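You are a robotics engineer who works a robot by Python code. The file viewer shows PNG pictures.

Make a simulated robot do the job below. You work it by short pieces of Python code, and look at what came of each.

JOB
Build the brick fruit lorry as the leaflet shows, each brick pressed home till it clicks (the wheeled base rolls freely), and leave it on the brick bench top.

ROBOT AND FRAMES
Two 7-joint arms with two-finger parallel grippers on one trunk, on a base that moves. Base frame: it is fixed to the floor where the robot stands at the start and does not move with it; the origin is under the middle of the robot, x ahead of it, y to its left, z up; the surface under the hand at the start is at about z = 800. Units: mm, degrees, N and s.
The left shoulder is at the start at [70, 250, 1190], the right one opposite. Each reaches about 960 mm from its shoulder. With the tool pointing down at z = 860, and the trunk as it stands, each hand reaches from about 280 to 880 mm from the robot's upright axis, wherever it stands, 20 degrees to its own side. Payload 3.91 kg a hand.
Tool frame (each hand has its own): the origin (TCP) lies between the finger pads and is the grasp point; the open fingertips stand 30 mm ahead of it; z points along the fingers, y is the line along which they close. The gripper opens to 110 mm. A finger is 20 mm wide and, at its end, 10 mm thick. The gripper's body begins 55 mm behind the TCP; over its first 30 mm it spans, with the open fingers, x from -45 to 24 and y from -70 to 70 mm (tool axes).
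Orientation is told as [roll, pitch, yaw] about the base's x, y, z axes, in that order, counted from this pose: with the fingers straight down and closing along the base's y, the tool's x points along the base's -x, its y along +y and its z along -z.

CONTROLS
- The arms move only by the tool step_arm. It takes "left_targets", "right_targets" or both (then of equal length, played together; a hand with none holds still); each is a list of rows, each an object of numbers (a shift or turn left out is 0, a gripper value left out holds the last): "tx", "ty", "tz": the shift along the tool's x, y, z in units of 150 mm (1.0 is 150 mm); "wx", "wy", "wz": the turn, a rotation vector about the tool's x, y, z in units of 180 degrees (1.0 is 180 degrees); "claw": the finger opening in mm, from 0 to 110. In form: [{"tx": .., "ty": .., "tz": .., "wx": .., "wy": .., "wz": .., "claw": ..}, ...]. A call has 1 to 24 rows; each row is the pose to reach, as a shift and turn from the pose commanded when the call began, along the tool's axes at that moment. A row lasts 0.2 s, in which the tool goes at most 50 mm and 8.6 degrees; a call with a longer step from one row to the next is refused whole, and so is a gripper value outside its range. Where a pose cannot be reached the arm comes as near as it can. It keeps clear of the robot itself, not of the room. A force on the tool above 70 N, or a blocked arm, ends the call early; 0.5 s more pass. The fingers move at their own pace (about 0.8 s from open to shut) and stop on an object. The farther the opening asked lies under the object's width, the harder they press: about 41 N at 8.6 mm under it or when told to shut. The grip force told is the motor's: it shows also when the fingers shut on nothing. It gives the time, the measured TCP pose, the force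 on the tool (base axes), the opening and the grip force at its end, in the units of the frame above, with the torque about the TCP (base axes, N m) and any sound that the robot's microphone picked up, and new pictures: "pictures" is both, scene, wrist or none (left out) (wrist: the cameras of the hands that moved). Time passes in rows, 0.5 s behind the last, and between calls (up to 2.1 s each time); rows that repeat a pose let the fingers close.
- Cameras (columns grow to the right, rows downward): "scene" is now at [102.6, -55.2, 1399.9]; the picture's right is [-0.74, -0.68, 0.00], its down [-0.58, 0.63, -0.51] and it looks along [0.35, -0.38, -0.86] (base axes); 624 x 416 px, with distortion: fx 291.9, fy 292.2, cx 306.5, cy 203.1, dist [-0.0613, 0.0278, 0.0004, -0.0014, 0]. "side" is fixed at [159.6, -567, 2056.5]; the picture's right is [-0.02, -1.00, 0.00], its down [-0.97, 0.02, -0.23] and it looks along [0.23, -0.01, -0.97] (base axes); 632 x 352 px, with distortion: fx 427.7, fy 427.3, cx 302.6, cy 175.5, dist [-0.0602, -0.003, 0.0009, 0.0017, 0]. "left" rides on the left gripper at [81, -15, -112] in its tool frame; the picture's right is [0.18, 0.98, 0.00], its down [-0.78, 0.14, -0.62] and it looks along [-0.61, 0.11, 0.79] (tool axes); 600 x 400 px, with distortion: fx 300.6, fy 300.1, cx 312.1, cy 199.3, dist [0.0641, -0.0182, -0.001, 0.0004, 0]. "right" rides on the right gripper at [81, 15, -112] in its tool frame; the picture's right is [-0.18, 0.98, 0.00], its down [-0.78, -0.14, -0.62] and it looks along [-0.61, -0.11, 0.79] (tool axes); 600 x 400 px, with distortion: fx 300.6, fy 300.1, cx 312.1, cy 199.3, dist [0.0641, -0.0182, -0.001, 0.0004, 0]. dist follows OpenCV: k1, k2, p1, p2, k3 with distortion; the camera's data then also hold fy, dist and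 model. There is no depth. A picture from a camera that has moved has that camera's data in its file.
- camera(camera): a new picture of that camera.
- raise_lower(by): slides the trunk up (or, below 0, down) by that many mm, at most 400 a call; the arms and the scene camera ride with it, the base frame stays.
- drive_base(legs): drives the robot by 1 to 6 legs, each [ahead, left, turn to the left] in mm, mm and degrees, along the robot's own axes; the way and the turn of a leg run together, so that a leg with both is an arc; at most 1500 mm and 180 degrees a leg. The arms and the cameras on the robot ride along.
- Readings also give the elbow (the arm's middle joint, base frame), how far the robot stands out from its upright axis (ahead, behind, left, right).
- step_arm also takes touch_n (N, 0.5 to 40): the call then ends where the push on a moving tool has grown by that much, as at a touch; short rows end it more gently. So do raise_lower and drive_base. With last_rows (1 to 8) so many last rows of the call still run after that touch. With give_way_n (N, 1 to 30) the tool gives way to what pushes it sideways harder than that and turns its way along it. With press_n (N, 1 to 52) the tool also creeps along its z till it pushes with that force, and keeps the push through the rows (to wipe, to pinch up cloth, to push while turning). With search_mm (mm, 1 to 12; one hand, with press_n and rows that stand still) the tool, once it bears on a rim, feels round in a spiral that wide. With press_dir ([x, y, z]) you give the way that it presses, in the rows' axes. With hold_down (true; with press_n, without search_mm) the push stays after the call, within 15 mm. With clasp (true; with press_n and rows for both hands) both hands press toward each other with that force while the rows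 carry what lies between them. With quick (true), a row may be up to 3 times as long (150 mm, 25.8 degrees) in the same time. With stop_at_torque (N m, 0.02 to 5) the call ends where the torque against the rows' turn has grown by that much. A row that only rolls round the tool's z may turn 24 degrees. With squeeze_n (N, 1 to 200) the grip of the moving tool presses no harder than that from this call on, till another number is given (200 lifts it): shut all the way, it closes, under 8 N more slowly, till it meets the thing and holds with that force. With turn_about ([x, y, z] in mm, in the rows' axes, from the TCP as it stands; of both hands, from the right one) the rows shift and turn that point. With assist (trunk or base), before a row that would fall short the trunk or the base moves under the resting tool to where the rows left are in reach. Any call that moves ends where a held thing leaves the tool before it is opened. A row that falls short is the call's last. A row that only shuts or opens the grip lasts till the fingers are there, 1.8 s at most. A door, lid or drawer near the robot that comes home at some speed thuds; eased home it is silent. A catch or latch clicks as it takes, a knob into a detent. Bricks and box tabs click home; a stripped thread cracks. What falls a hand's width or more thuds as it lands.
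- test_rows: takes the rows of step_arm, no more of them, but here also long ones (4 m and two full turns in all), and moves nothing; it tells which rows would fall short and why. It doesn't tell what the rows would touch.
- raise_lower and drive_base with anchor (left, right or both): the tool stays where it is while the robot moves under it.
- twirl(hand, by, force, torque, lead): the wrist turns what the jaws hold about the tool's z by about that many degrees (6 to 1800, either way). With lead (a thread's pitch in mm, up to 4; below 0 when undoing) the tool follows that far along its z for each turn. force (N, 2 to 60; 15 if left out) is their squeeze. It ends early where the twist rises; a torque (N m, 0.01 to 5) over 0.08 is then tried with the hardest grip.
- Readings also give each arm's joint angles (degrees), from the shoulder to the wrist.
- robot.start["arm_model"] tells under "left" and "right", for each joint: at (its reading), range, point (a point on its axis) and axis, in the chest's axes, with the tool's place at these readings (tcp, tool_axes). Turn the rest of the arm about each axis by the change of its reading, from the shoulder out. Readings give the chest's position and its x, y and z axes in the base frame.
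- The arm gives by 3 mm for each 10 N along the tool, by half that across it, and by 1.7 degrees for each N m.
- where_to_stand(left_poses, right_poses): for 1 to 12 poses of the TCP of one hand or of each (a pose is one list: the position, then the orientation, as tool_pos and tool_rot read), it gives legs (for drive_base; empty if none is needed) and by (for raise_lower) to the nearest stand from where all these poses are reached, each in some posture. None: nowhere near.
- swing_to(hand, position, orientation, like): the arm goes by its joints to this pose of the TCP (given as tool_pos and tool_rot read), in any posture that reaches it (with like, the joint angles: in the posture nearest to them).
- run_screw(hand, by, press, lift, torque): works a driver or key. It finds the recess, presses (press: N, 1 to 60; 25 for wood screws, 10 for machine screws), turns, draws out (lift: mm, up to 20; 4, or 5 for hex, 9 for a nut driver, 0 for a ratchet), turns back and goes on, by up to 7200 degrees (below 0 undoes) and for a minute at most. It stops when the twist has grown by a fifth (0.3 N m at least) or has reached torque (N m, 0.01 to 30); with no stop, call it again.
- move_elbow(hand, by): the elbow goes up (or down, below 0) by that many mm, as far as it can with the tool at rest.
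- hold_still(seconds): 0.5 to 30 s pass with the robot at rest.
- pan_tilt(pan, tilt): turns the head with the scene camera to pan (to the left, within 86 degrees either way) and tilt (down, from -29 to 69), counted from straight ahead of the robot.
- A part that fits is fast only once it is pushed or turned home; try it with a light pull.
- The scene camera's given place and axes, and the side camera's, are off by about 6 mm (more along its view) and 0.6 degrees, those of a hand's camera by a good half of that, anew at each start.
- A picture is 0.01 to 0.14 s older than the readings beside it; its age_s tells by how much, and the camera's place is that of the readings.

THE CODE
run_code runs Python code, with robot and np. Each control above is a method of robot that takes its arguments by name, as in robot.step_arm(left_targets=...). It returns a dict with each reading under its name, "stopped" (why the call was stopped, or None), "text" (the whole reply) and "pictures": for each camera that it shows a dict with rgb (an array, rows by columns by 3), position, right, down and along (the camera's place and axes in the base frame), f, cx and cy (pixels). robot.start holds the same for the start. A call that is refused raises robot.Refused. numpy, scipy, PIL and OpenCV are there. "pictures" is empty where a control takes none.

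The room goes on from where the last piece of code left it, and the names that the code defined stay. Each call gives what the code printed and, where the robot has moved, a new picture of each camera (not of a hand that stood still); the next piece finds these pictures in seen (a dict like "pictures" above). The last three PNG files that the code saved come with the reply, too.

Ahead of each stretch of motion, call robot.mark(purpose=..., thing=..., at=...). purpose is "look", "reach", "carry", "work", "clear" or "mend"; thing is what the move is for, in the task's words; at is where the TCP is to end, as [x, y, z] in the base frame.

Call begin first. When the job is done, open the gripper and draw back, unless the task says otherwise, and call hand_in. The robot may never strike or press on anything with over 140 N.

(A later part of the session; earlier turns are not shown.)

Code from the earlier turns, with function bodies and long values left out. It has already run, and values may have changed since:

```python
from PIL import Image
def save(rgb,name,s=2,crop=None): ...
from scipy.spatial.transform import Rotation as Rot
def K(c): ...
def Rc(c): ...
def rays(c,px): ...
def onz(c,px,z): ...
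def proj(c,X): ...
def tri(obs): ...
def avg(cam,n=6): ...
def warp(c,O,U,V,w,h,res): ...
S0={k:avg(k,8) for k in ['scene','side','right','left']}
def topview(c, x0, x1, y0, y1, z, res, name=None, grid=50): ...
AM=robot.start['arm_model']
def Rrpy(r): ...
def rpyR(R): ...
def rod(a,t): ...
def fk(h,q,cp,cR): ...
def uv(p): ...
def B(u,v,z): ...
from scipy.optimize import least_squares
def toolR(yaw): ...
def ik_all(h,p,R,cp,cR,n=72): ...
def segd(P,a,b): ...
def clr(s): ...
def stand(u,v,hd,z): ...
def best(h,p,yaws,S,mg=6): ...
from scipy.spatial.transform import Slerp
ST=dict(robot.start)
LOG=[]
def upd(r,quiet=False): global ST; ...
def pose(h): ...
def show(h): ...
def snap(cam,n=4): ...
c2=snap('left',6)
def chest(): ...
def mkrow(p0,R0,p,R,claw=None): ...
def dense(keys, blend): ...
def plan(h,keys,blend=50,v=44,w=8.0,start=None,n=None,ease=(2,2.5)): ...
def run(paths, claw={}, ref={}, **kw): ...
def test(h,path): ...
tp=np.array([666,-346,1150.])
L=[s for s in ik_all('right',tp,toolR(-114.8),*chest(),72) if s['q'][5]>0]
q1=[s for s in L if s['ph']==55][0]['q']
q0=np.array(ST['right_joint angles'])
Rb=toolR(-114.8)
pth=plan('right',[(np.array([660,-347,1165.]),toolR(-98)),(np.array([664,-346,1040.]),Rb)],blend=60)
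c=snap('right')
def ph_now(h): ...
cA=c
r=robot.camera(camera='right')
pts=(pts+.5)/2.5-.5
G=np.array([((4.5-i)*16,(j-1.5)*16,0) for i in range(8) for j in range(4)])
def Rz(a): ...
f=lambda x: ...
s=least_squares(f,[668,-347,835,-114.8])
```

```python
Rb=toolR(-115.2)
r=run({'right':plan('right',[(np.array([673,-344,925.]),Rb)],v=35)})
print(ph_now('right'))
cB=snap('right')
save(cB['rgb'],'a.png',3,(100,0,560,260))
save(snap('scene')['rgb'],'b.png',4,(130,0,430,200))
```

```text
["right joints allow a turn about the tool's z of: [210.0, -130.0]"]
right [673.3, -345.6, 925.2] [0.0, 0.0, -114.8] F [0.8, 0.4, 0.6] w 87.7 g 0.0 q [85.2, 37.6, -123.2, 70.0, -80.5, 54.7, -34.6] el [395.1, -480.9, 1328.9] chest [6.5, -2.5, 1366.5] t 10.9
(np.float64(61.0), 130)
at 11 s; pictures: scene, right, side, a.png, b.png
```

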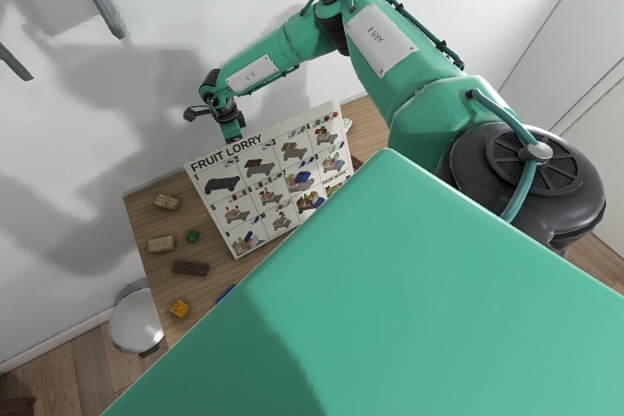

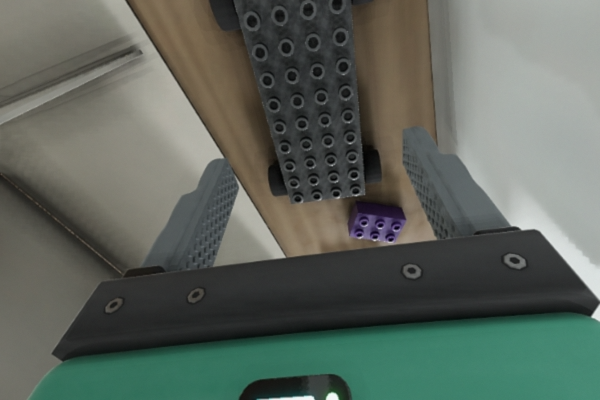

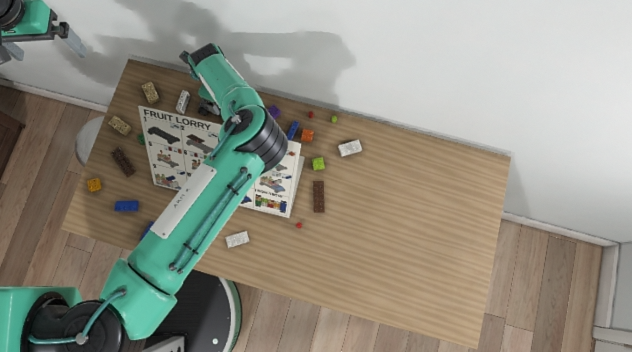

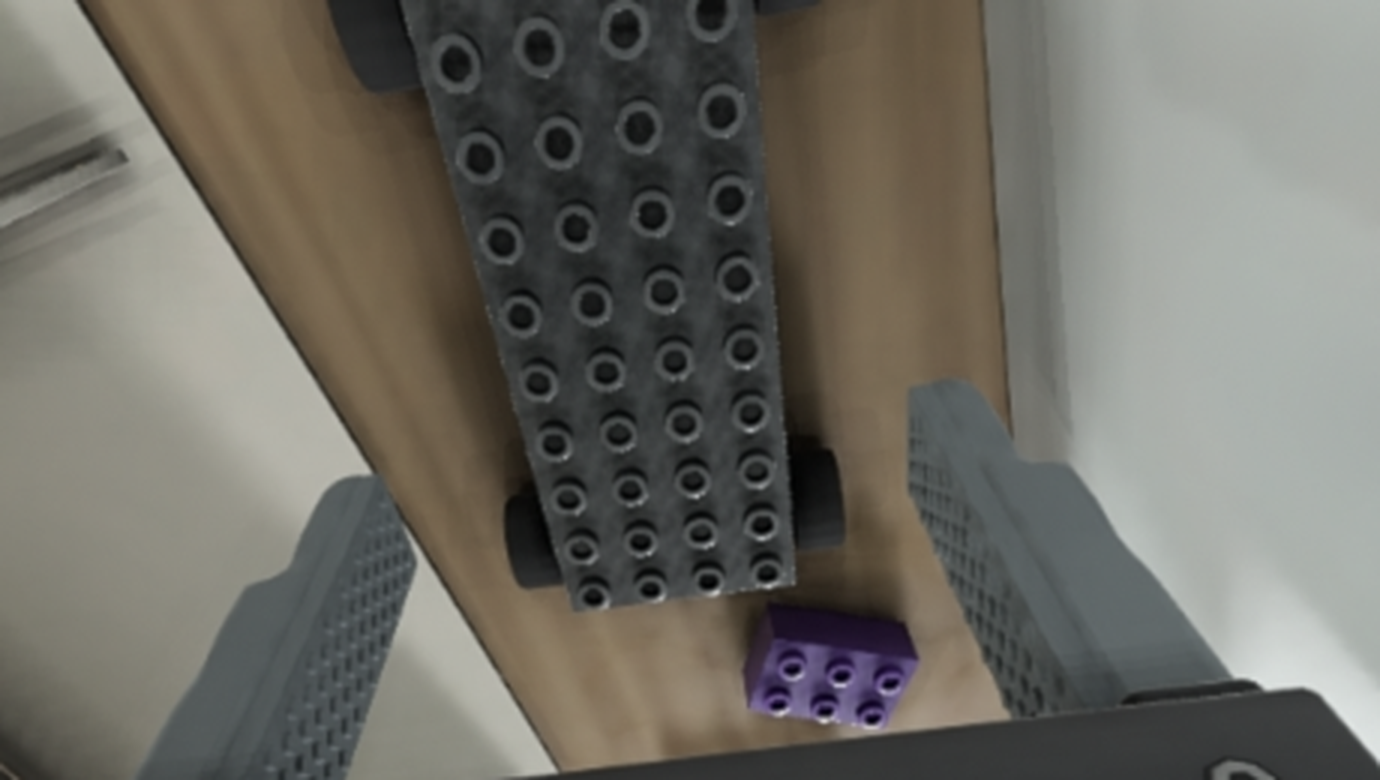

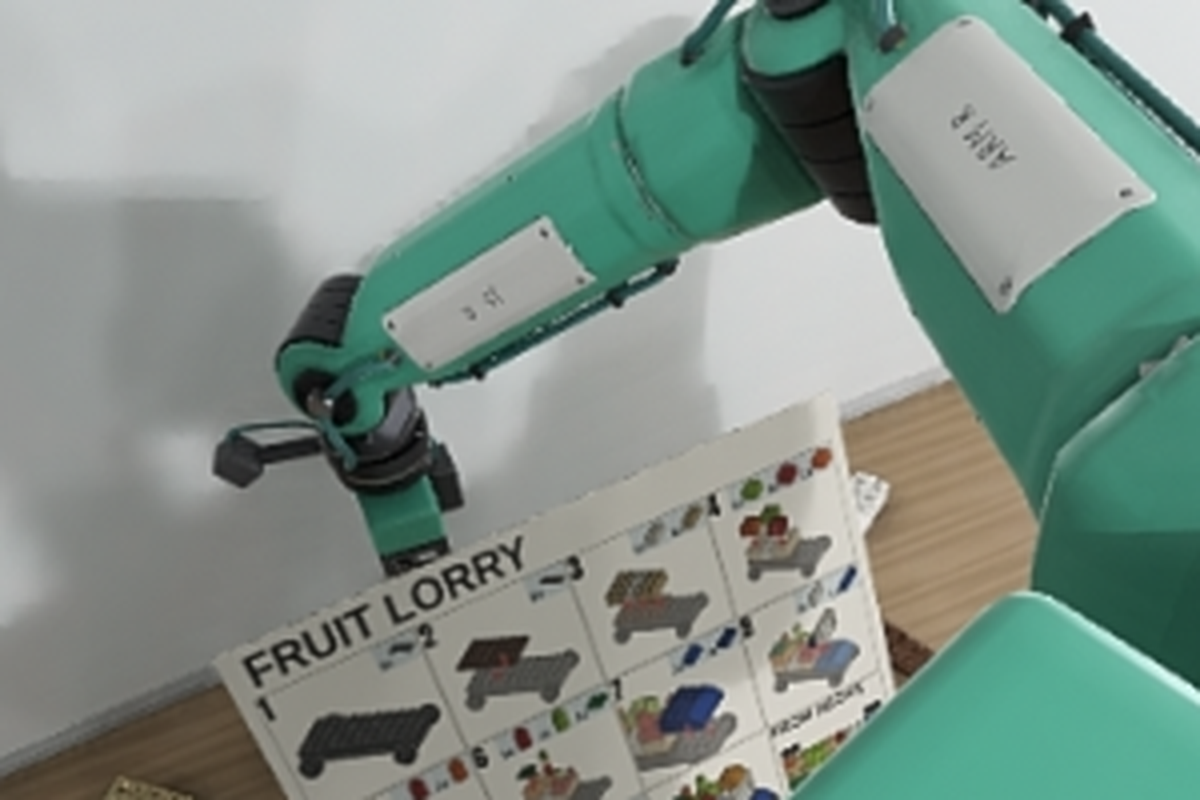

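```python
ptsA=pts
p2=np.array([(594,595),(651,587),(709,580),(767,571),(582,548),(641,540),(701,532),(762,523),(569,497),(631,488),(693,480),(756,470),(555,442),(619,431),(684,422),(750,412),(539,381),(606,370),(675,359),(744,348),(521,314),(592,302),(664,290),(737,277),(502,240),(576,227),(652,213),(730,199),(481,157),(559,141),(640,126),(721,110),(457,64),(540,47),(626,29)],float)
ptsB=(p2+.5)/3-.5+[100,0]
GB=np.array([((4.5-i)*16,(j-1.5)*16,0) for i in range(9) for j in range(4)])[:len(ptsB)]
s=least_squares(lambda x:(proj(cB,GB@Rz(x[3]).T+x[:3])-ptsB).ravel(),[668,-347,835,-114.8]);print(s.x,np.abs(s.fun).max(),s.fun.std())
def f(x): 
    k=x[4]/16
    return np.r_[(proj(cB,k*GB@Rz(x[3]).T+x[:3])-ptsB).ravel(),(proj(cA,k*G@Rz(x[3]).T+x[:3])-ptsA).ravel()]
s=least_squares(f,[668,-347,835,-114.8,16]);print(s.x,np.abs(s.fun).max(),s.fun.std())
for c_,p_,g_ in((cA,ptsA,G),(cB,ptsB,GB)):
    s=least_squares(lambda x:(proj(c_,g_@Rot.from_euler('xyz',[x[4],x[5],x[3]],degrees=True).as_matrix().T+x[:3])-p_).ravel(),[668,-347,835,-114.8,0,0]);print(s.x.round(2),s.fun.std())
    print(c_['tR'].T@(c_['position']-c_['tp']))
im=np.concatenate([S0['right']['rgb'][110:230,130:500],cB['rgb'][110:230,130:500]],0)
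save(im,'a.png',4)
```

```text
[ 673.9941823  -342.43757551  839.05713794 -115.14477219] 0.4222712922466769 0.16570881380370286
[ 675.35663846 -341.23688397  843.64733226 -115.06965455   15.68073552] 1.3134963236466888 0.6288775194137575
[ 6.7560e+02 -3.4280e+02  8.3890e+02 -1.1509e+02  1.5800e+00 -1.8000e-01] 0.14881530120564768
[  80.6682388    15.51197465 -112.24096352]
[ 6.7396e+02 -3.4247e+02  8.3890e+02 -1.1511e+02  4.7000e-01 -1.5000e-01] 0.15297002457919157
[  79.94121869   13.5148642  -112.        ]
at 11 s; pictures: a.png
```

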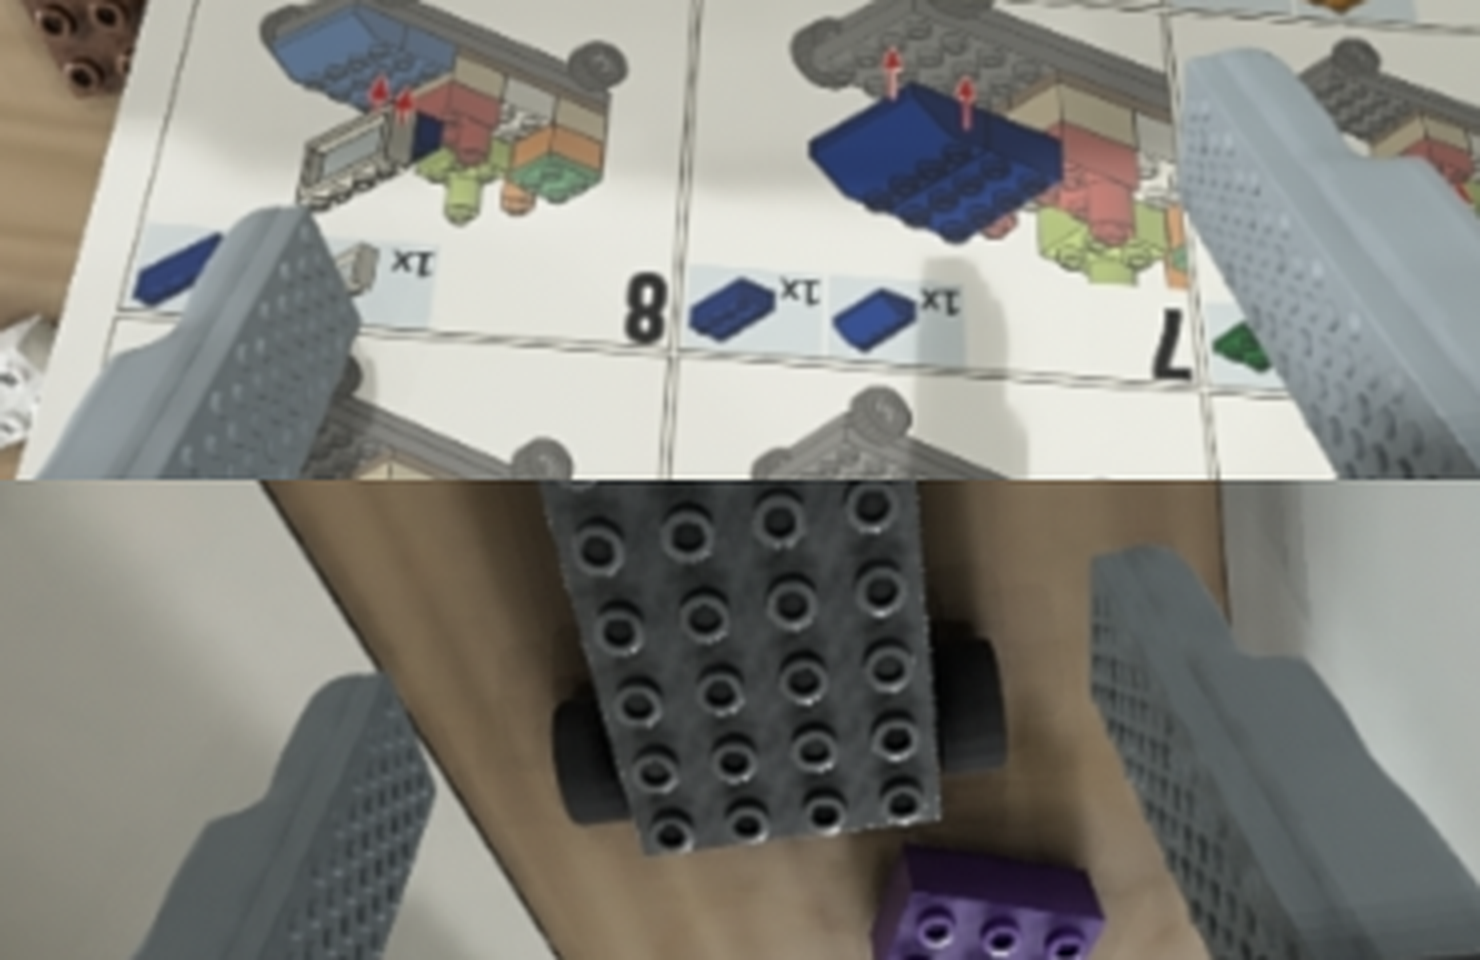

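```python
print(seen['right']['position'],cB['position'],seen['right']['along'],cB['along'])
for i in range(3):
    k=robot.camera(camera='right')['pictures']['right'];print(k['position'],k['along'],k['age_s'])
for k in LOG:
    if 'tp' in k: print(k['id'],k['hand'],k['position'],k['tp'],(k['tR'].T@(k['position']-k['tp'])).round(2),(Rc(k)@k['tR'])[2].round(4))
r=robot.test_rows(right_targets=[dict(tx=0,ty=0,tz=0.5)]);print(r.keys())
print(fk('right',ST['right_joint angles'],*chest())[0],ST['right_tool_pos'])
```

```text
[ 719.1 -278.7 1037.2] [ 719.1 -278.7 1037.2] [-0.3515 -0.5046 -0.7886] [-0.3515 -0.5046 -0.7886]
[ 719.1 -278.7 1037.2] [-0.3515 -0.5046 -0.7886] 0.051
[ 719.1 -278.7 1037.2] [-0.3515 -0.5046 -0.7886] 0.051
[ 719.1 -278.7 1037.2] [-0.3515 -0.5046 -0.7886] 0.051
0 right [ 312.  -411.8 1315.4] [ 392.7 -425.4 1202.7] [  81.12   13.66 -112.39] [-0.6058 -0.1079  0.7883]
2 left [ 487.4 -127.5 1499.8] [ 567.5 -111.7 1388.6] [  80.29  -15.61 -111.09] [-0.6049  0.1104  0.7886]
3 right [ 710.3 -276.4 1153.6] [ 662.3 -343.3 1041.5] [  80.67   15.51 -112.24] [-0.6043 -0.1098  0.7892]
4 right [ 719.1 -278.7 1037.2] [ 673.3 -345.6  925.2] [  79.94   13.51 -112.  ] [-0.6055 -0.1074  0.7886]
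dict_keys(['stopped', 'text', 'every row is in reach', 'pictures'])
[ 670.33040069 -344.01347855  927.74908025] [673.3, -345.6, 925.2]
at 11 s; pictures: scene, side
```

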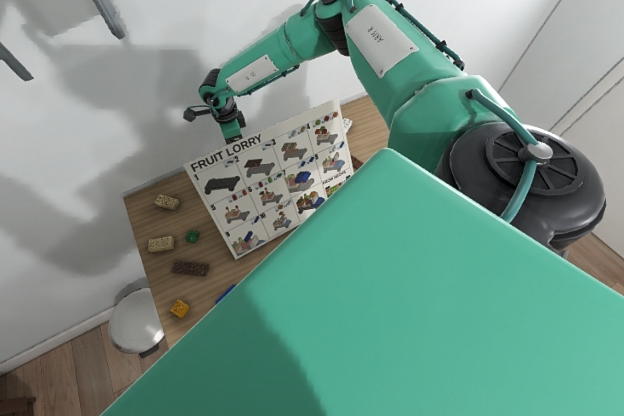

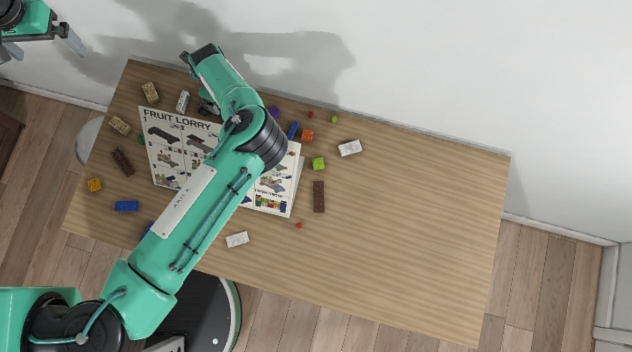

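```python
def nomR(h):
    L=[Rc(k)@k['tR'] for k in LOG if k.get('hand')==h]+[Rc(S0[h])@Rrpy(robot.start[h+'_tool_rot'])]
    return Rot.from_matrix(L).mean().as_matrix()
print(nomR('right').round(4),nomR('left').round(4))
Rn=nomR('right');Sm=np.diag([1.,-1,1]);Rl=np.diag([-1.,1,1])@Rn@Sm
Rn=Rot.from_matrix([Rn,np.diag([-1.,1,1])@nomR('left')@Sm]).mean().as_matrix();Rl=np.diag([-1.,1,1])@Rn@Sm
NOM={'right':(np.array([81,15,-112.]),Rn),'left':(np.array([81,-15,-112.]),Rl)}
INTR={k:S0['right'][k] for k in('f','fy','cx','cy','dist')}
def toolcam(h,x):
    t,R=NOM[h];R=R@Rot.from_rotvec(np.radians(x[3:6])).as_matrix()
    return dict(INTR,position=t+x[:3],right=R[0],down=R[1],along=R[2])
fp=[((10,-55.05,30),(205.6,161.4)),((10,55.05,30),(426.4,125.1)),((10,-43.85,30),(224.1,158.4)),((10,43.85,30),(402.6,128.4)),
    ((-10,-55.05,30),(219.1,189.6)),((-10,55.05,30),(424.9,160.9)),((-10,-43.85,30),(238.4,187.1)),((-10,43.85,30),(402.6,164.6))]
FX=np.array([a for a,b in fp]);FP=np.array([b for a,b in fp])
print(proj(toolcam('right',np.zeros(6)),FX)-FP)
s=least_squares(lambda x:np.r_[(proj(toolcam('right',x),FX)-FP).ravel()/0.6,x[:3]/3,x[3:]/0.3],np.zeros(6));print(s.x.round(2),(s.fun[:16]*0.6).round(1))
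def fz(rgb,box,s=10):
    return np.array(Image.fromarray(rgb).crop(box).resize(((box[2]-box[0])*s,(box[3]-box[1])*s),Image.BICUBIC))
Image.fromarray(np.concatenate([np.concatenate([fz(LOG[0]['rgb'],(160,145,240,215)),fz(LOG[0]['rgb'],(405,110,485,180))],1),np.concatenate([fz(cB['rgb'],(178,145,258,215)),fz(cB['rgb'],(385,110,465,180))],1)],0)).save('a.png')
```

```text
[[-1.765e-01  9.843e-01 -5.000e-04]
 [-7.763e-01 -1.395e-01 -6.148e-01]
 [-6.052e-01 -1.081e-01  7.887e-01]] [[ 1.782e-01  9.840e-01  4.000e-04]
 [-7.754e-01  1.407e-01 -6.156e-01]
 [-6.058e-01  1.094e-01  7.881e-01]]
[[ 1.30684174 -3.95718616]
 [-9.3580732  -2.24231854]
 [ 2.90725909 -4.10611114]
 [-8.74654664 -1.54951838]
 [ 1.51891889 -2.32065329]
 [-9.34724332 -3.25866149]
 [ 0.92294902 -2.59653818]
 [-8.44410193 -3.63080615]]
[-2.17 -1.51  8.46 -0.28  0.17  0.04] [-1.  -1.1  0.5 -0.6  1.6 -1.4 -0.4  0.3  0.1  1.7 -0.4  0.1  0.3  1.3
 -0.8 -0.1]
at 11 s; pictures: a.png
```

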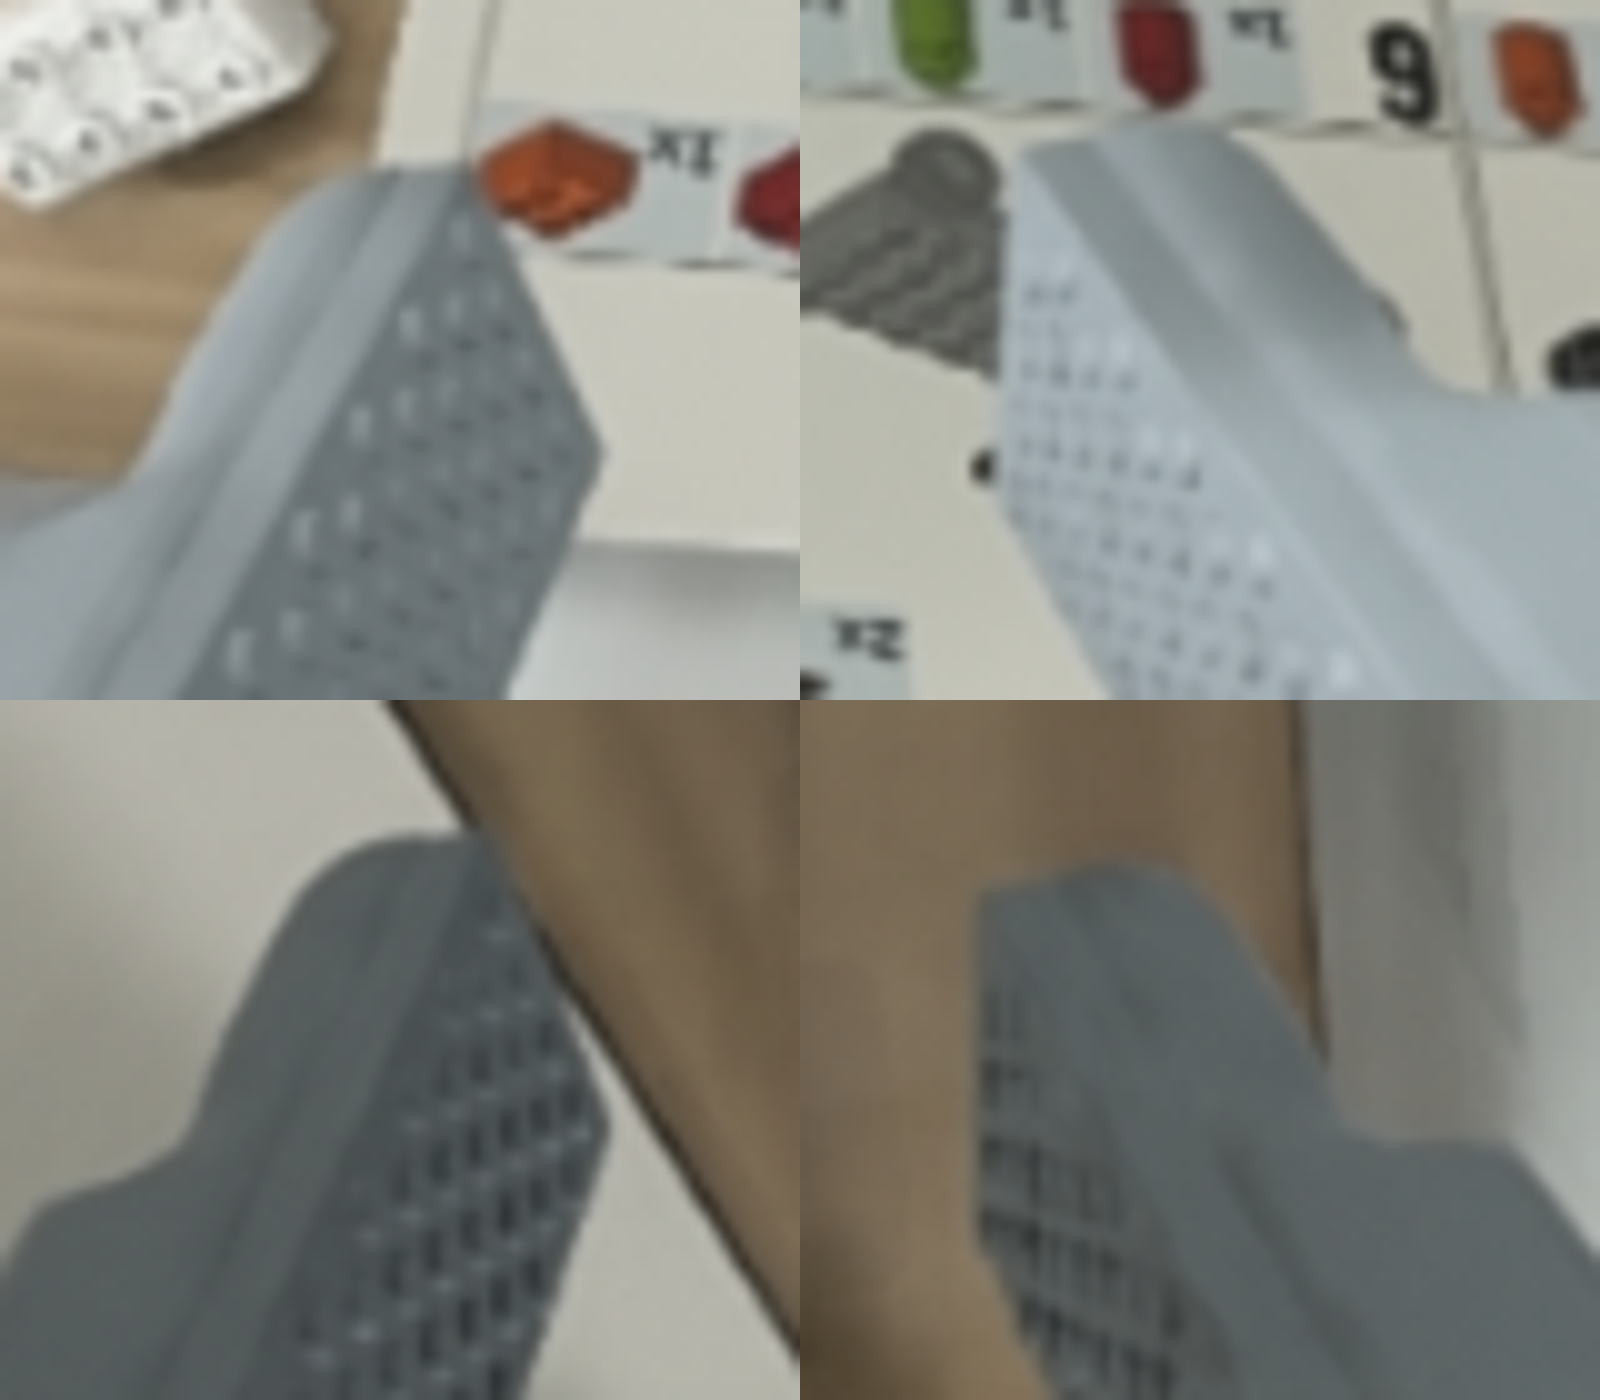

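```python
FP=np.array([(206.3,160.8),(425.7,124.7),(225.3,157.3),(402.5,128.8),(220.0,189.7),(424.2,160.0),(238.5,187.5),(402.2,164.0)])
def ff(x):
    X=FX.copy();X[:,1]+=np.sign(X[:,1])*x[6];X[:,0]*=1+x[7]/10
    return np.r_[(proj(toolcam('right',x[:6]),X)-FP).ravel()/0.4,x[:3]/4,x[3:6]/0.3,x[6]/3,x[7]/2]
s=least_squares(ff,np.zeros(8));print(s.x.round(2),(s.fun[:16]*0.4).round(1),np.sqrt(np.diag(np.linalg.inv(s.jac.T@s.jac))).round(2))
pp=(np.array([(792,667),(841,673),(889,680),(778,700),(825,706),(872,712)])+.5)/3-.5+[100,0]
GP=np.array([(i*16-8,j*16-16,0) for i in range(2) for j in range(3)])
s=least_squares(lambda x:(proj(cB,GP@Rz(x[3]).T+x[:3])-pp).ravel(),[650,-480,825,-130]);print(s.x,s.fun.std())
pa=(np.array([(899,391),(931,396),(962,401),(891,418),(922,423),(952,428)])+.5)/2.5-.5
s=least_squares(lambda x:(proj(cA,GP@Rz(x[3]).T+x[:3])-pa).ravel(),[650,-480,825,-130]);print(s.x,s.fun.std())
```

```text
[ 1.82 -0.58  0.22 -0.33 -0.02 -0.03  2.73  0.18] [-0.3 -0.4  0.2  0.2  0.6  0.   0.1  0.1 -0.1  0.6 -0.4  0.1 -0.1  0.1
  0.1 -0.6] [1.19 0.87 1.68 0.24 0.28 0.15 0.6  0.15]
[ 653.86124694 -484.37312438  821.76648664 -135.24630421] 0.2935283876502493
[ 656.50870157 -479.50387053  828.51367527 -135.27489917] 0.11384188436836092
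at 11 s; pictures: none, as the robot has not moved
```

```python
CAL={'right':s0 if False else np.array([1.8,-0.6,0.2,-0.33,0,0]),'left':np.zeros(6)}
def tcam(c): return dict(toolcam(c['hand'],CAL[c['hand']]),rgb=c['rgb'])
tc=tcam(cB)
Fl=np.diag([-1.,1,-1])
s=least_squares(lambda x:(proj(tc,GB@(Fl@Rz(x[3])).T+x[:3])-ptsB).ravel(),[0,0,80,0]);print(s.x)
p0,R0=pose('right')
tgt=p0+R0@np.array([s.x[0],s.x[1],80]);Rt=R0@Fl@Rz(s.x[3])@Fl;print(tgt,rpyR(Rt))
pth=plan('right',[(tgt,Rt)],v=28)
r=run({'right':pth+[pth[-1]]},claw={'right':[88]*len(pth)+[54]})
print(ph_now('right'))
cC=snap('right');save(cC['rgb'],'a.png',3,(100,0,560,290))
```

```text
[ 6.0049967  -1.18421067 86.20474562 -0.40782348]
[ 674.7438086  -339.65207961  845.2       ] [   0.            0.         -115.20782348]
["right joints allow a turn about the tool's z of: [210.0, -130.0]"]
right [674.4, -338.2, 844.3] [0.2, -0.1, -115.3] F [0.2, -0.2, -0.8] w 62.7 g 35.7 q [75.9, 32.1, -121.7, 59.2, -80.1, 50.0, -37.5] el [405.2, -448.0, 1273.0] chest [6.8, -2.4, 1366.4] t 12.8
(np.float64(60.0), 77)
at 13 s; pictures: scene, right, side, a.png
```

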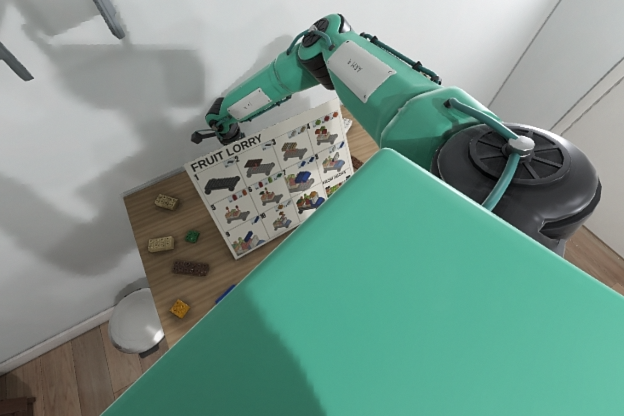

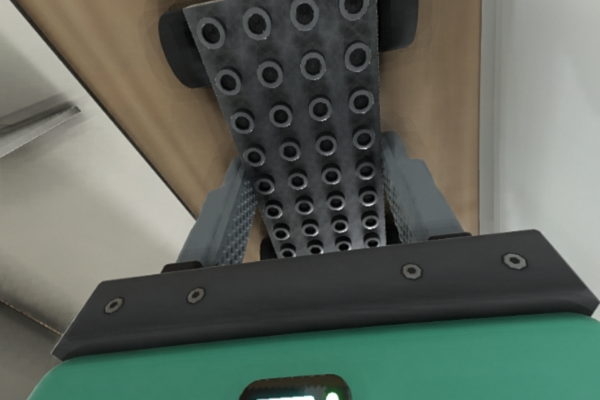

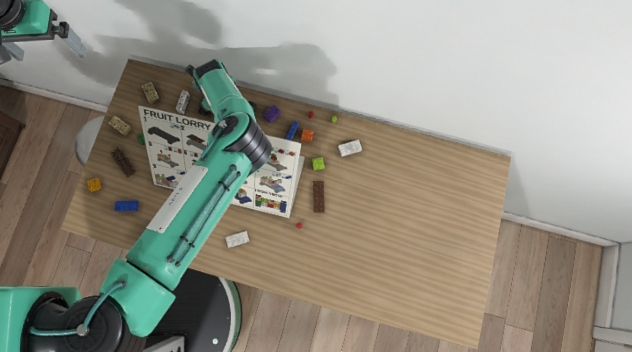

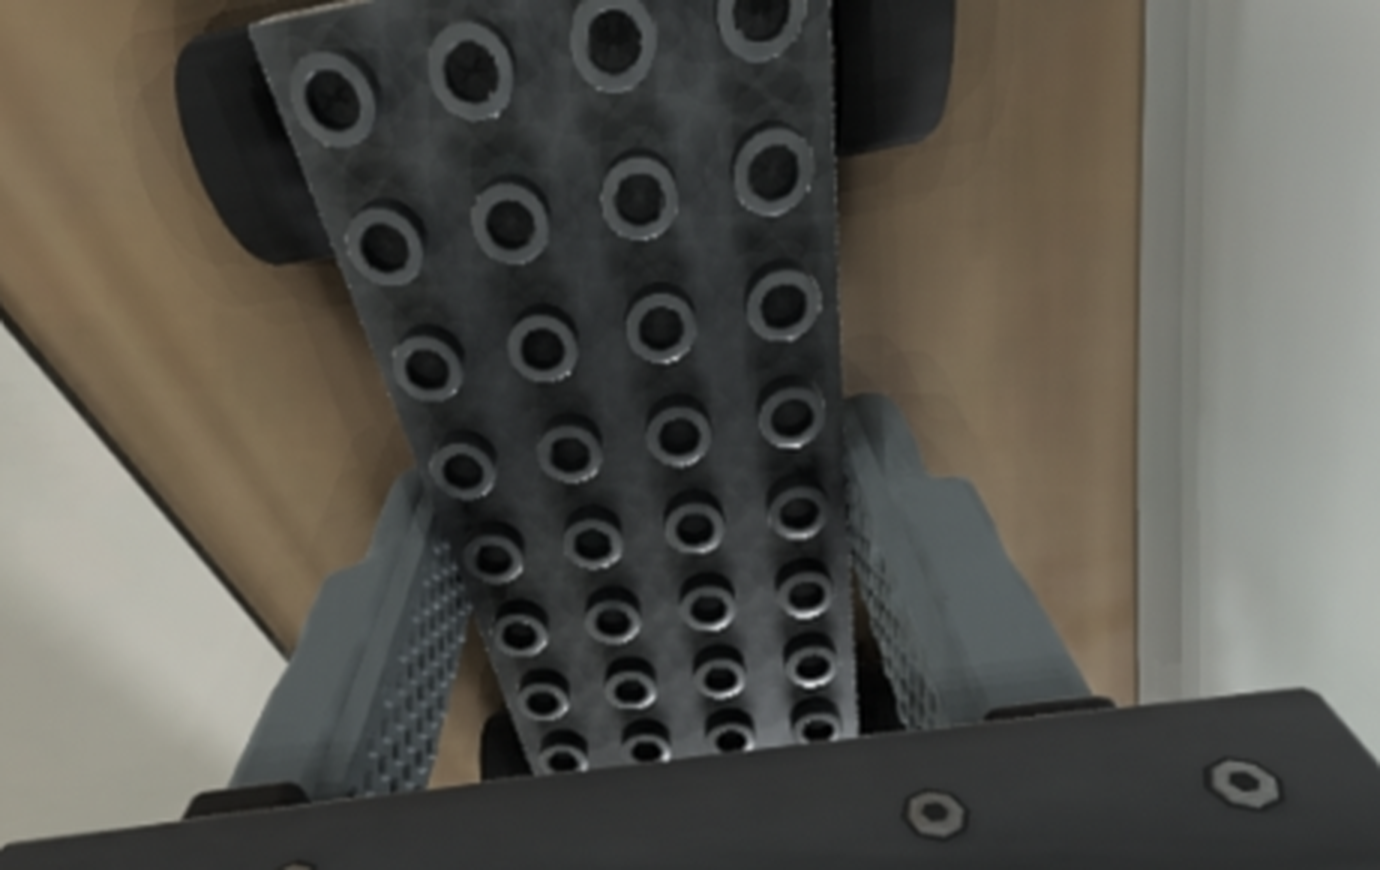

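```python
p3=np.array([(334,100),(471,71),(614,40),(385,246),(510,222),(639,198),(773,170),(427,368),(543,347),(661,327),(784,304),(463,471),(570,453),(678,435),(791,416),(493,558),(593,543),(694,527),(797,511),(521,634),(613,620),(706,607),(803,594),(543,701),(631,689),(719,677),(810,666)],float)
ptsC=(p3+.5)/3-.5+[100,0]
GC=np.array([((i-4.5)*16,(j-1.5)*16,0) for i in range(7) for j in range(4) if (i,j)!=(0,3)])
tc=tcam(cC)
s=least_squares(lambda x:(proj(tc,GC@(Fl@Rot.from_euler('xyz',[x[4],x[5],x[3]],degrees=True).as_matrix()).T+x[:3])-ptsC).ravel(),[0,0,8,0,0,0]);print(s.x.round(2),s.fun.std())
ITEMS={'brownR':('right',484,547,835),'white':('right',538,717,836),'lime2':('right',458,645,836),'orange2':('right',403,723,836),'redr1':('right',400,790,836),'limer':('right',470,795,836),'redr2':('right',451,449,836),'blue1b':('right',355,727,836),'wplate':('right',290,364,832),
'brownL':('left',-118,497,832),'tanA':('left',-109,727,836),'tanB':('left',-170,605,836),'green':('left',-86,579,832),'red2':('left',138,321,836),'oranger':('left',109,399,836),'blue2':('left',39,314,836),'slope':('left',-58,371,836),'window':('left',-3,729,856),'blue1a':('left',165,397,836),'yellow':('left',-179,406,836)}
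def ev(h,p,S,ph,R=None):
    L=[s for s in ik_all(h,p,toolR(-16) if R is None else R,*S,n=12) if s['ph']==ph]
    if not L: return None
    rg=np.array(AM[h]['range'])
    for s in L: s['m6']=np.minimum(s['q']-rg[:,0],rg[:,1]-s['q'])[[0,1,2,3,5]].min()
    s=max(L,key=lambda s:s['m6']);return (int(min(clr(s),300)),int(s['m6']))
for u0,v0,hd,z in [(220,0,-16,1290),(220,40,-16,1290),(260,40,-16,1290),(220,70,-16,1290),(260,40,-8,1290),(220,40,-16,1360),(220,40,-16,1220)]:
    S=stand(u0,v0,hd,z);print('==',u0,v0,hd,z)
    print({k:(ev(h,B(u,v,zz),S,60),ev(h,B(u,v,zz),S,90)) for k,(h,u,v,zz) in ITEMS.items() if k in('orange2','redr1','limer','blue1b','tanA','window','wplate','red2','blue2')})
    print('site',[(h,[ev(h,B(430,340,zz),S,ph) for ph in(60,90,120)]) for h in('left','right') for zz in(870,990)])
```

```text
[-2.31  0.77  4.48 -0.01 -0.68 -0.05] 0.26365782198265836
== 220 0 -16 1290
{'orange2': ((51, 23), (48, 42)), 'redr1': (None, None), 'limer': (None, None), 'blue1b': ((37, 23), (15, 36)), 'wplate': ((184, 10), (184, 27)), 'tanA': ((139, 25), (141, 44)), 'red2': ((223, 8), (221, 21)), 'blue2': ((230, 6), (230, 15)), 'window': ((71, 24), (64, 42))}
site [('left', [None, (199, 8), (190, 12)]), ('left', [(283, 3), (225, 9), (189, 10)]), ('right', [(224, 7), (224, 13), (224, 13)]), ('right', [(283, 3), (283, 3), (283, 3)])]
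== 220 40 -16 1290
{'orange2': ((66, 22), (62, 44)), 'redr1': ((76, 24), (65, 37)), 'limer': ((114, 25), (110, 37)), 'blue1b': ((52, 22), (33, 42)), 'wplate': ((184, 8), (181, 22)), 'tanA': ((150, 24), (151, 44)), 'red2': ((197, 6), (203, 16)), 'blue2': ((228, 3), (230, 10)), 'window': ((84, 22), (76, 42))}
site [('left', [None, (169, 6), (157, 11)]), ('left', [(280, 1), (201, 8), (157, 9)]), ('right', [(224, 5), (224, 8), (224, 8)]), ('right', [None, None, None])]
== 260 40 -16 1290
{'orange2': ((70, 22), (67, 43)), 'redr1': ((79, 23), (70, 32)), 'limer': ((121, 24), (119, 37)), 'blue1b': ((54, 21), (38, 38)), 'wplate': ((182, 9), (175, 26)), 'tanA': ((144, 25), (145, 44)), 'red2': ((202, 4), (215, 14)), 'blue2': ((230, 4), (230, 9)), 'window': ((79, 23), (70, 42))}
site [('left', [(223, 1), (160, 12), (150, 17)]), ('left', [(279, 5), (195, 13), (148, 8)]), ('right', [(224, 6), (224, 9), (224, 9)]), ('right', [None, None, None])]
== 220 70 -16 1290
{'orange2': ((76, 21), (71, 43)), 'redr1': ((96, 23), (84, 42)), 'limer': ((133, 24), (129, 44)), 'blue1b': ((63, 21), (45, 43)), 'wplate': ((167, 6), (169, 19)), 'tanA': ((155, 23), (156, 43)), 'red2': ((176, 4), (185, 14)), 'blue2': ((219, 1), (230, 7)), 'window': ((91, 21), (84, 42))}
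site [('left', [None, (148, 5), (133, 10)]), ('left', [None, (187, 6), (134, 8)]), ('right', [(224, 3), (224, 5), (224, 5)]), ('right', [None, None, None])]
== 260 40 -8 1290
{'orange2': ((80, 21), (76, 43)), 'redr1': ((102, 24), (91, 44)), 'limer': ((140, 25), (137, 44)), 'blue1b': ((66, 21), (51, 43)), 'wplate': ((164, 8), (161, 21)), 'tanA': ((135, 25), (136, 44)), 'red2': ((224, 6), (224, 18)), 'blue2': ((230, 5), (230, 13)), 'window': ((69, 23), (60, 42))}
site [('left', [None, (188, 5), (181, 11)]), ('left', [None, (216, 6), (178, 8)]), ('right', [(224, 3), (224, 5), (224, 5)]), ('right', [None, None, None])]
== 220 40 -16 1360
{'orange2': ((63, 22), (54, 43)), 'redr1': ((61, 19), (51, 19)), 'limer': ((91, 17), (87, 17)), 'blue1b': ((54, 21), (30, 37)), 'wplate': ((184, 5), (184, 29)), 'tanA': ((144, 26), (144, 49)), 'red2': ((206, 2), (216, 25)), 'blue2': ((230, 3), (230, 20)), 'window': ((82, 23), (72, 47))}
site [('left', [None, (203, 5), (197, 12)]), ('left', [None, (233, 7), (190, 11)]), ('right', [(224, 6), (224, 17), (224, 17)]), ('right', [(283, 3), (283, 3), (283, 3)])]
== 220 40 -16 1220
{'orange2': ((67, 22), (69, 38)), 'redr1': ((80, 24), (75, 39)), 'limer': ((122, 24), (123, 39)), 'blue1b': ((49, 22), (41, 38)), 'wplate': ((181, 12), (171, 15)), 'tanA': ((152, 22), (156, 38)), 'red2': ((194, 9), (190, 9)), 'blue2': ((227, 2), (230, 2)), 'window': ((83, 22), (80, 37))}
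site [('left', [None, (141, 7), (121, 10)]), ('left', [(277, 4), (173, 8), (128, 4)]), ('right', [(224, 1), (224, 1), (224, 1)]), ('right', [None, None, None])]
at 13 s; pictures: none, as the robot has not moved
```

```python
def tiltR(yaw,t): return toolR(yaw)@rod(np.array([0,1.,0]),np.radians(t))
print(uv(tiltR(-16,-12)[:,2]))
for u0,v0,hd,z in [(330,0,-16,1260),(330,40,-16,1290),(330,60,-16,1290),(300,40,-16,1290),(360,40,-16,1290),(330,40,-12,1290),(330,40,-20,1290),(330,40,-16,1330)]:
    S=stand(u0,v0,hd,z);print('==',u0,v0,hd,z)
    print({k:(ev(h,B(u,v,zz),S,60,tiltR(-16,-12) if k in('redr1','limer') else None),ev(h,B(u,v,zz),S,90,tiltR(-16,-12) if k in('redr1','limer') else None)) for k,(h,u,v,zz) in ITEMS.items() if k in('orange2','redr1','blue1b','tanA','window','wplate','red2','blue2','redr2')})
    print('site',[(h,[ev(h,B(425,340,zz),S,ph) for ph in(60,90,120)]) for h in('left','right') for zz in(870,970)])
save(seen['side']['rgb'],'a.png',4,(40,180,400,352))
```

```text
[-0.00036287  0.20791137]
== 330 0 -16 1260
{'orange2': ((60, 23), (62, 31)), 'redr1': ((58, 23), (58, 25)), 'redr2': ((117, 14), (117, 32)), 'blue1b': ((33, 21), (25, 24)), 'wplate': ((184, 15), (179, 33)), 'tanA': ((118, 27), (120, 42)), 'red2': ((224, 6), (224, 12)), 'blue2': ((230, 6), (230, 10)), 'window': ((56, 24), (46, 40))}
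site [('left', [(224, 14), (172, 25), (166, 15)]), ('left', [(273, 18), (195, 25), (161, 6)]), ('right', [(224, 12), (224, 15), (224, 13)]), ('right', [(273, 8), (272, 8), (270, 3)])]
== 330 40 -16 1290
{'orange2': ((74, 21), (73, 35)), 'redr1': ((79, 22), (77, 31)), 'redr2': ((117, 12), (117, 29)), 'blue1b': ((53, 21), (43, 29)), 'wplate': ((184, 12), (168, 31)), 'tanA': ((129, 27), (129, 44)), 'red2': ((224, 4), (224, 11)), 'blue2': ((230, 8), (230, 10)), 'window': ((69, 23), (57, 42))}
site [('left', [(215, 10), (150, 22), (148, 18)]), ('left', [(266, 14), (181, 23), (142, 8)]), ('right', [(223, 8), (223, 13), (224, 13)]), ('right', [(273, 5), (269, 5), (269, 5)])]
== 330 60 -16 1290
{'orange2': ((81, 21), (79, 38)), 'redr1': ((89, 21), (87, 34)), 'redr2': ((117, 11), (117, 26)), 'blue1b': ((62, 21), (52, 31)), 'wplate': ((175, 11), (159, 30)), 'tanA': ((135, 26), (135, 44)), 'red2': ((214, 2), (224, 9)), 'blue2': ((230, 8), (230, 8)), 'window': ((75, 23), (62, 42))}
site [('left', [(208, 8), (136, 21), (131, 18)]), ('left', [(261, 12), (170, 22), (125, 8)]), ('right', [(221, 7), (222, 11), (224, 11)]), ('right', [(270, 2), (265, 2), (266, 2)])]
== 300 40 -16 1290
{'orange2': ((73, 21), (71, 39)), 'redr1': ((78, 22), (75, 35)), 'redr2': ((117, 11), (117, 28)), 'blue1b': ((54, 21), (42, 33)), 'wplate': ((182, 11), (170, 29)), 'tanA': ((136, 26), (137, 44)), 'red2': ((215, 4), (224, 12)), 'blue2': ((230, 6), (230, 9)), 'window': ((74, 23), (63, 42))}
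site [('left', [(218, 6), (153, 18), (147, 19)]), ('left', [(267, 10), (183, 19), (143, 9)]), ('right', [(224, 7), (224, 11), (224, 11)]), ('right', [(273, 2), (271, 2), (271, 2)])]
== 360 40 -16 1290
{'orange2': ((75, 21), (75, 32)), 'redr1': ((79, 21), (78, 27)), 'redr2': ((117, 12), (117, 31)), 'blue1b': ((52, 20), (43, 24)), 'wplate': ((184, 13), (167, 27)), 'tanA': ((122, 28), (121, 44)), 'red2': ((224, 4), (224, 10)), 'blue2': ((230, 10), (230, 10)), 'window': ((65, 24), (50, 42))}
site [('left', [(213, 13), (150, 26), (152, 18)]), ('left', [(265, 17), (180, 22), (143, 8)]), ('right', [(223, 9), (222, 16), (224, 16)]), ('right', [(272, 7), (267, 7), (266, 6)])]
== 330 40 -12 1290
{'orange2': ((80, 21), (78, 42)), 'redr1': ((88, 22), (85, 38)), 'redr2': ((117, 11), (117, 26)), 'blue1b': ((61, 21), (51, 35)), 'wplate': ((176, 11), (161, 30)), 'tanA': ((125, 27), (125, 44)), 'red2': ((224, 4), (224, 13)), 'blue2': ((230, 7), (230, 11)), 'window': ((65, 24), (52, 42))}
site [('left', [(222, 7), (165, 19), (163, 18)]), ('left', [(269, 11), (191, 20), (157, 9)]), ('right', [(221, 7), (222, 11), (224, 11)]), ('right', [(271, 2), (267, 2), (267, 2)])]
== 330 40 -20 1290
{'orange2': ((67, 21), (67, 29)), 'redr1': ((69, 20), (67, 24)), 'redr2': ((117, 12), (117, 32)), 'blue1b': ((44, 18), (34, 22)), 'wplate': ((184, 12), (175, 28)), 'tanA': ((133, 27), (133, 44)), 'red2': ((218, 3), (224, 9)), 'blue2': ((230, 8), (230, 8)), 'window': ((73, 23), (60, 42))}
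site [('left', [(208, 13), (137, 26), (134, 18)]), ('left', [(262, 17), (171, 24), (127, 8)]), ('right', [(224, 9), (224, 16), (224, 16)]), ('right', [(273, 7), (271, 7), (270, 6)])]
== 330 40 -16 1330
{'orange2': ((71, 21), (68, 33)), 'redr1': ((74, 21), (70, 28)), 'redr2': ((117, 11), (117, 34)), 'blue1b': ((52, 20), (38, 26)), 'wplate': ((184, 9), (175, 29)), 'tanA': ((126, 29), (124, 47)), 'red2': ((224, 4), (224, 16)), 'blue2': ((230, 12), (230, 15)), 'window': ((70, 25), (55, 45))}
site [('left', [(219, 8), (169, 22), (171, 22)]), ('left', [(267, 12), (198, 23), (164, 12)]), ('right', [(223, 6), (224, 18), (224, 18)]), ('right', [(272, 8), (270, 8), (272, 8)])]
at 13 s; pictures: a.png
```

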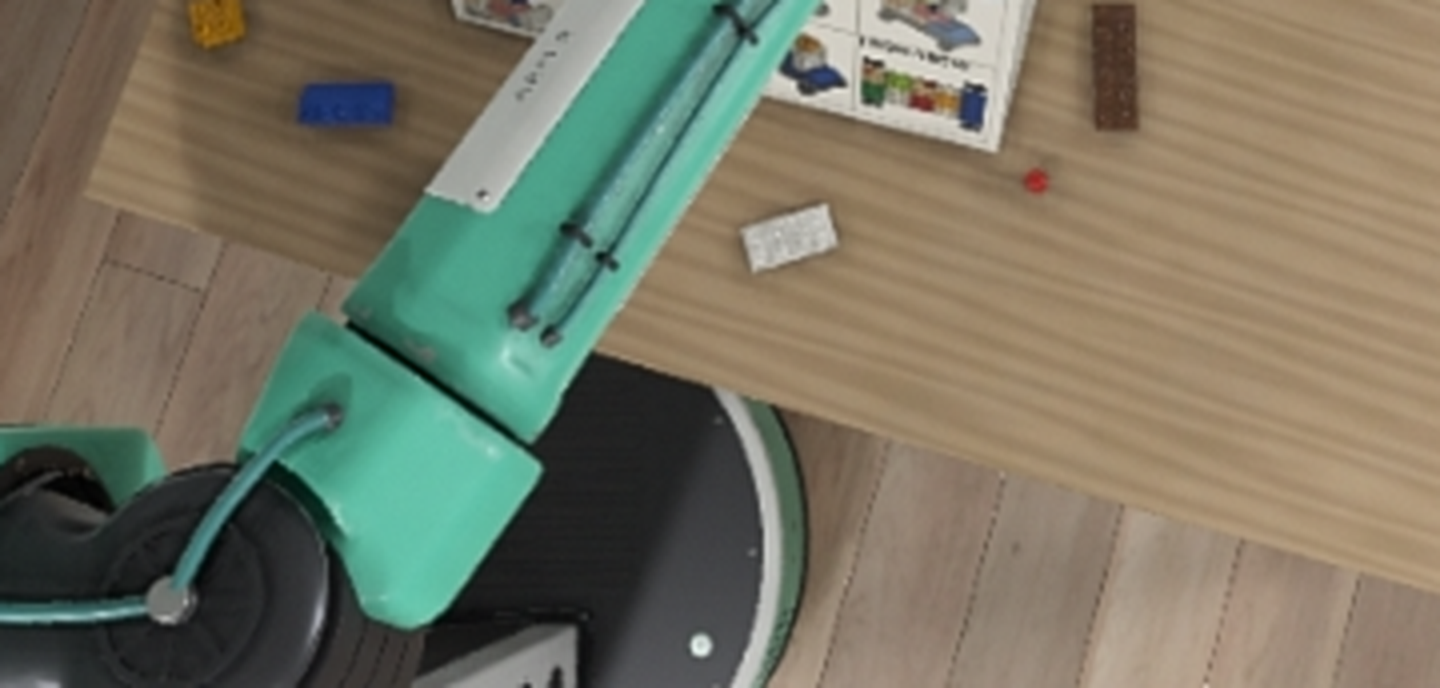

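```python
SITE=B(425,342,845)
robot.mark(purpose='carry',thing='wheeled base',at=SITE.round().tolist())
p0,R0=pose('right')
r=run({'right':plan('right',[(p0+[-3,0,125],R0)],v=38)})
print(ph_now('right'))
r=upd(robot.drive_base(legs=[[-22,-348,-16]]));print(r['text'])
print(uv(ST['robot x, y, heading']),uv(ST['right_tool_pos']))
```

```text
["right joints allow a turn about the tool's z of: [210.0, -140.0]"]
right [672.4, -339.9, 971.5] [0.2, -0.1, -115.3] F [0.4, 0.4, -1.1] w 62.7 g 35.6 q [89.9, 39.7, -122.6, 75.1, -81.3, 58.4, -31.6] el [387.6, -491.2, 1353.5] chest [8.1, -1.6, 1365.2] t 14.4
(np.float64(63.0), 160)
time_s: 17.5
left_tool_pos: [440.3, -616.5, 1388.3]
left_tool_rot: [0.1, 0.1, -16.5]
left_contact_force: [1.1, -0.6, -0.5]
left_wrist_torque: [-0.02, 0.0, -0.03]
left_width: 110.2
left_grasp_force: 0.1
left_joint angles: [96.9, -3.0, -64.9, 72.4, 89.1, -115.6, 76.7]
left_elbow: [433.5, -280.1, 1420.8]
right_tool_pos: [476.8, -864.0, 969.4]
right_tool_rot: [0.2, -0.1, -131.7]
right_contact_force: [1.0, 0.8, -0.7]
right_wrist_torque: [0.01, 0.03, 0.03]
right_width: 62.7
right_grasp_force: 35.5
right_joint angles: [89.9, 39.6, -122.6, 75.0, -81.3, 58.4, -31.6]
right_elbow: [159.5, -929.8, 1354.3]
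trunk travel left (down, up): [-801.0, 139.0]
robot x, y, heading: [-72.2, -348.0, -16.6]
stands out: [744.0, 290.0, 311.0, 579.0]
chest position: [-68.5, -351.9, 1364.7]
chest axes: [[0.959, -0.2833, -0.0047], [0.2833, 0.959, 0.0016], [0.0041, -0.0028, 1.0]]
head pan, tilt: [-47.4, 59.0]
[354.37326362  27.13724442] [697.8895625  697.69936116]
at 17 s; pictures: scene, right, left, side
```

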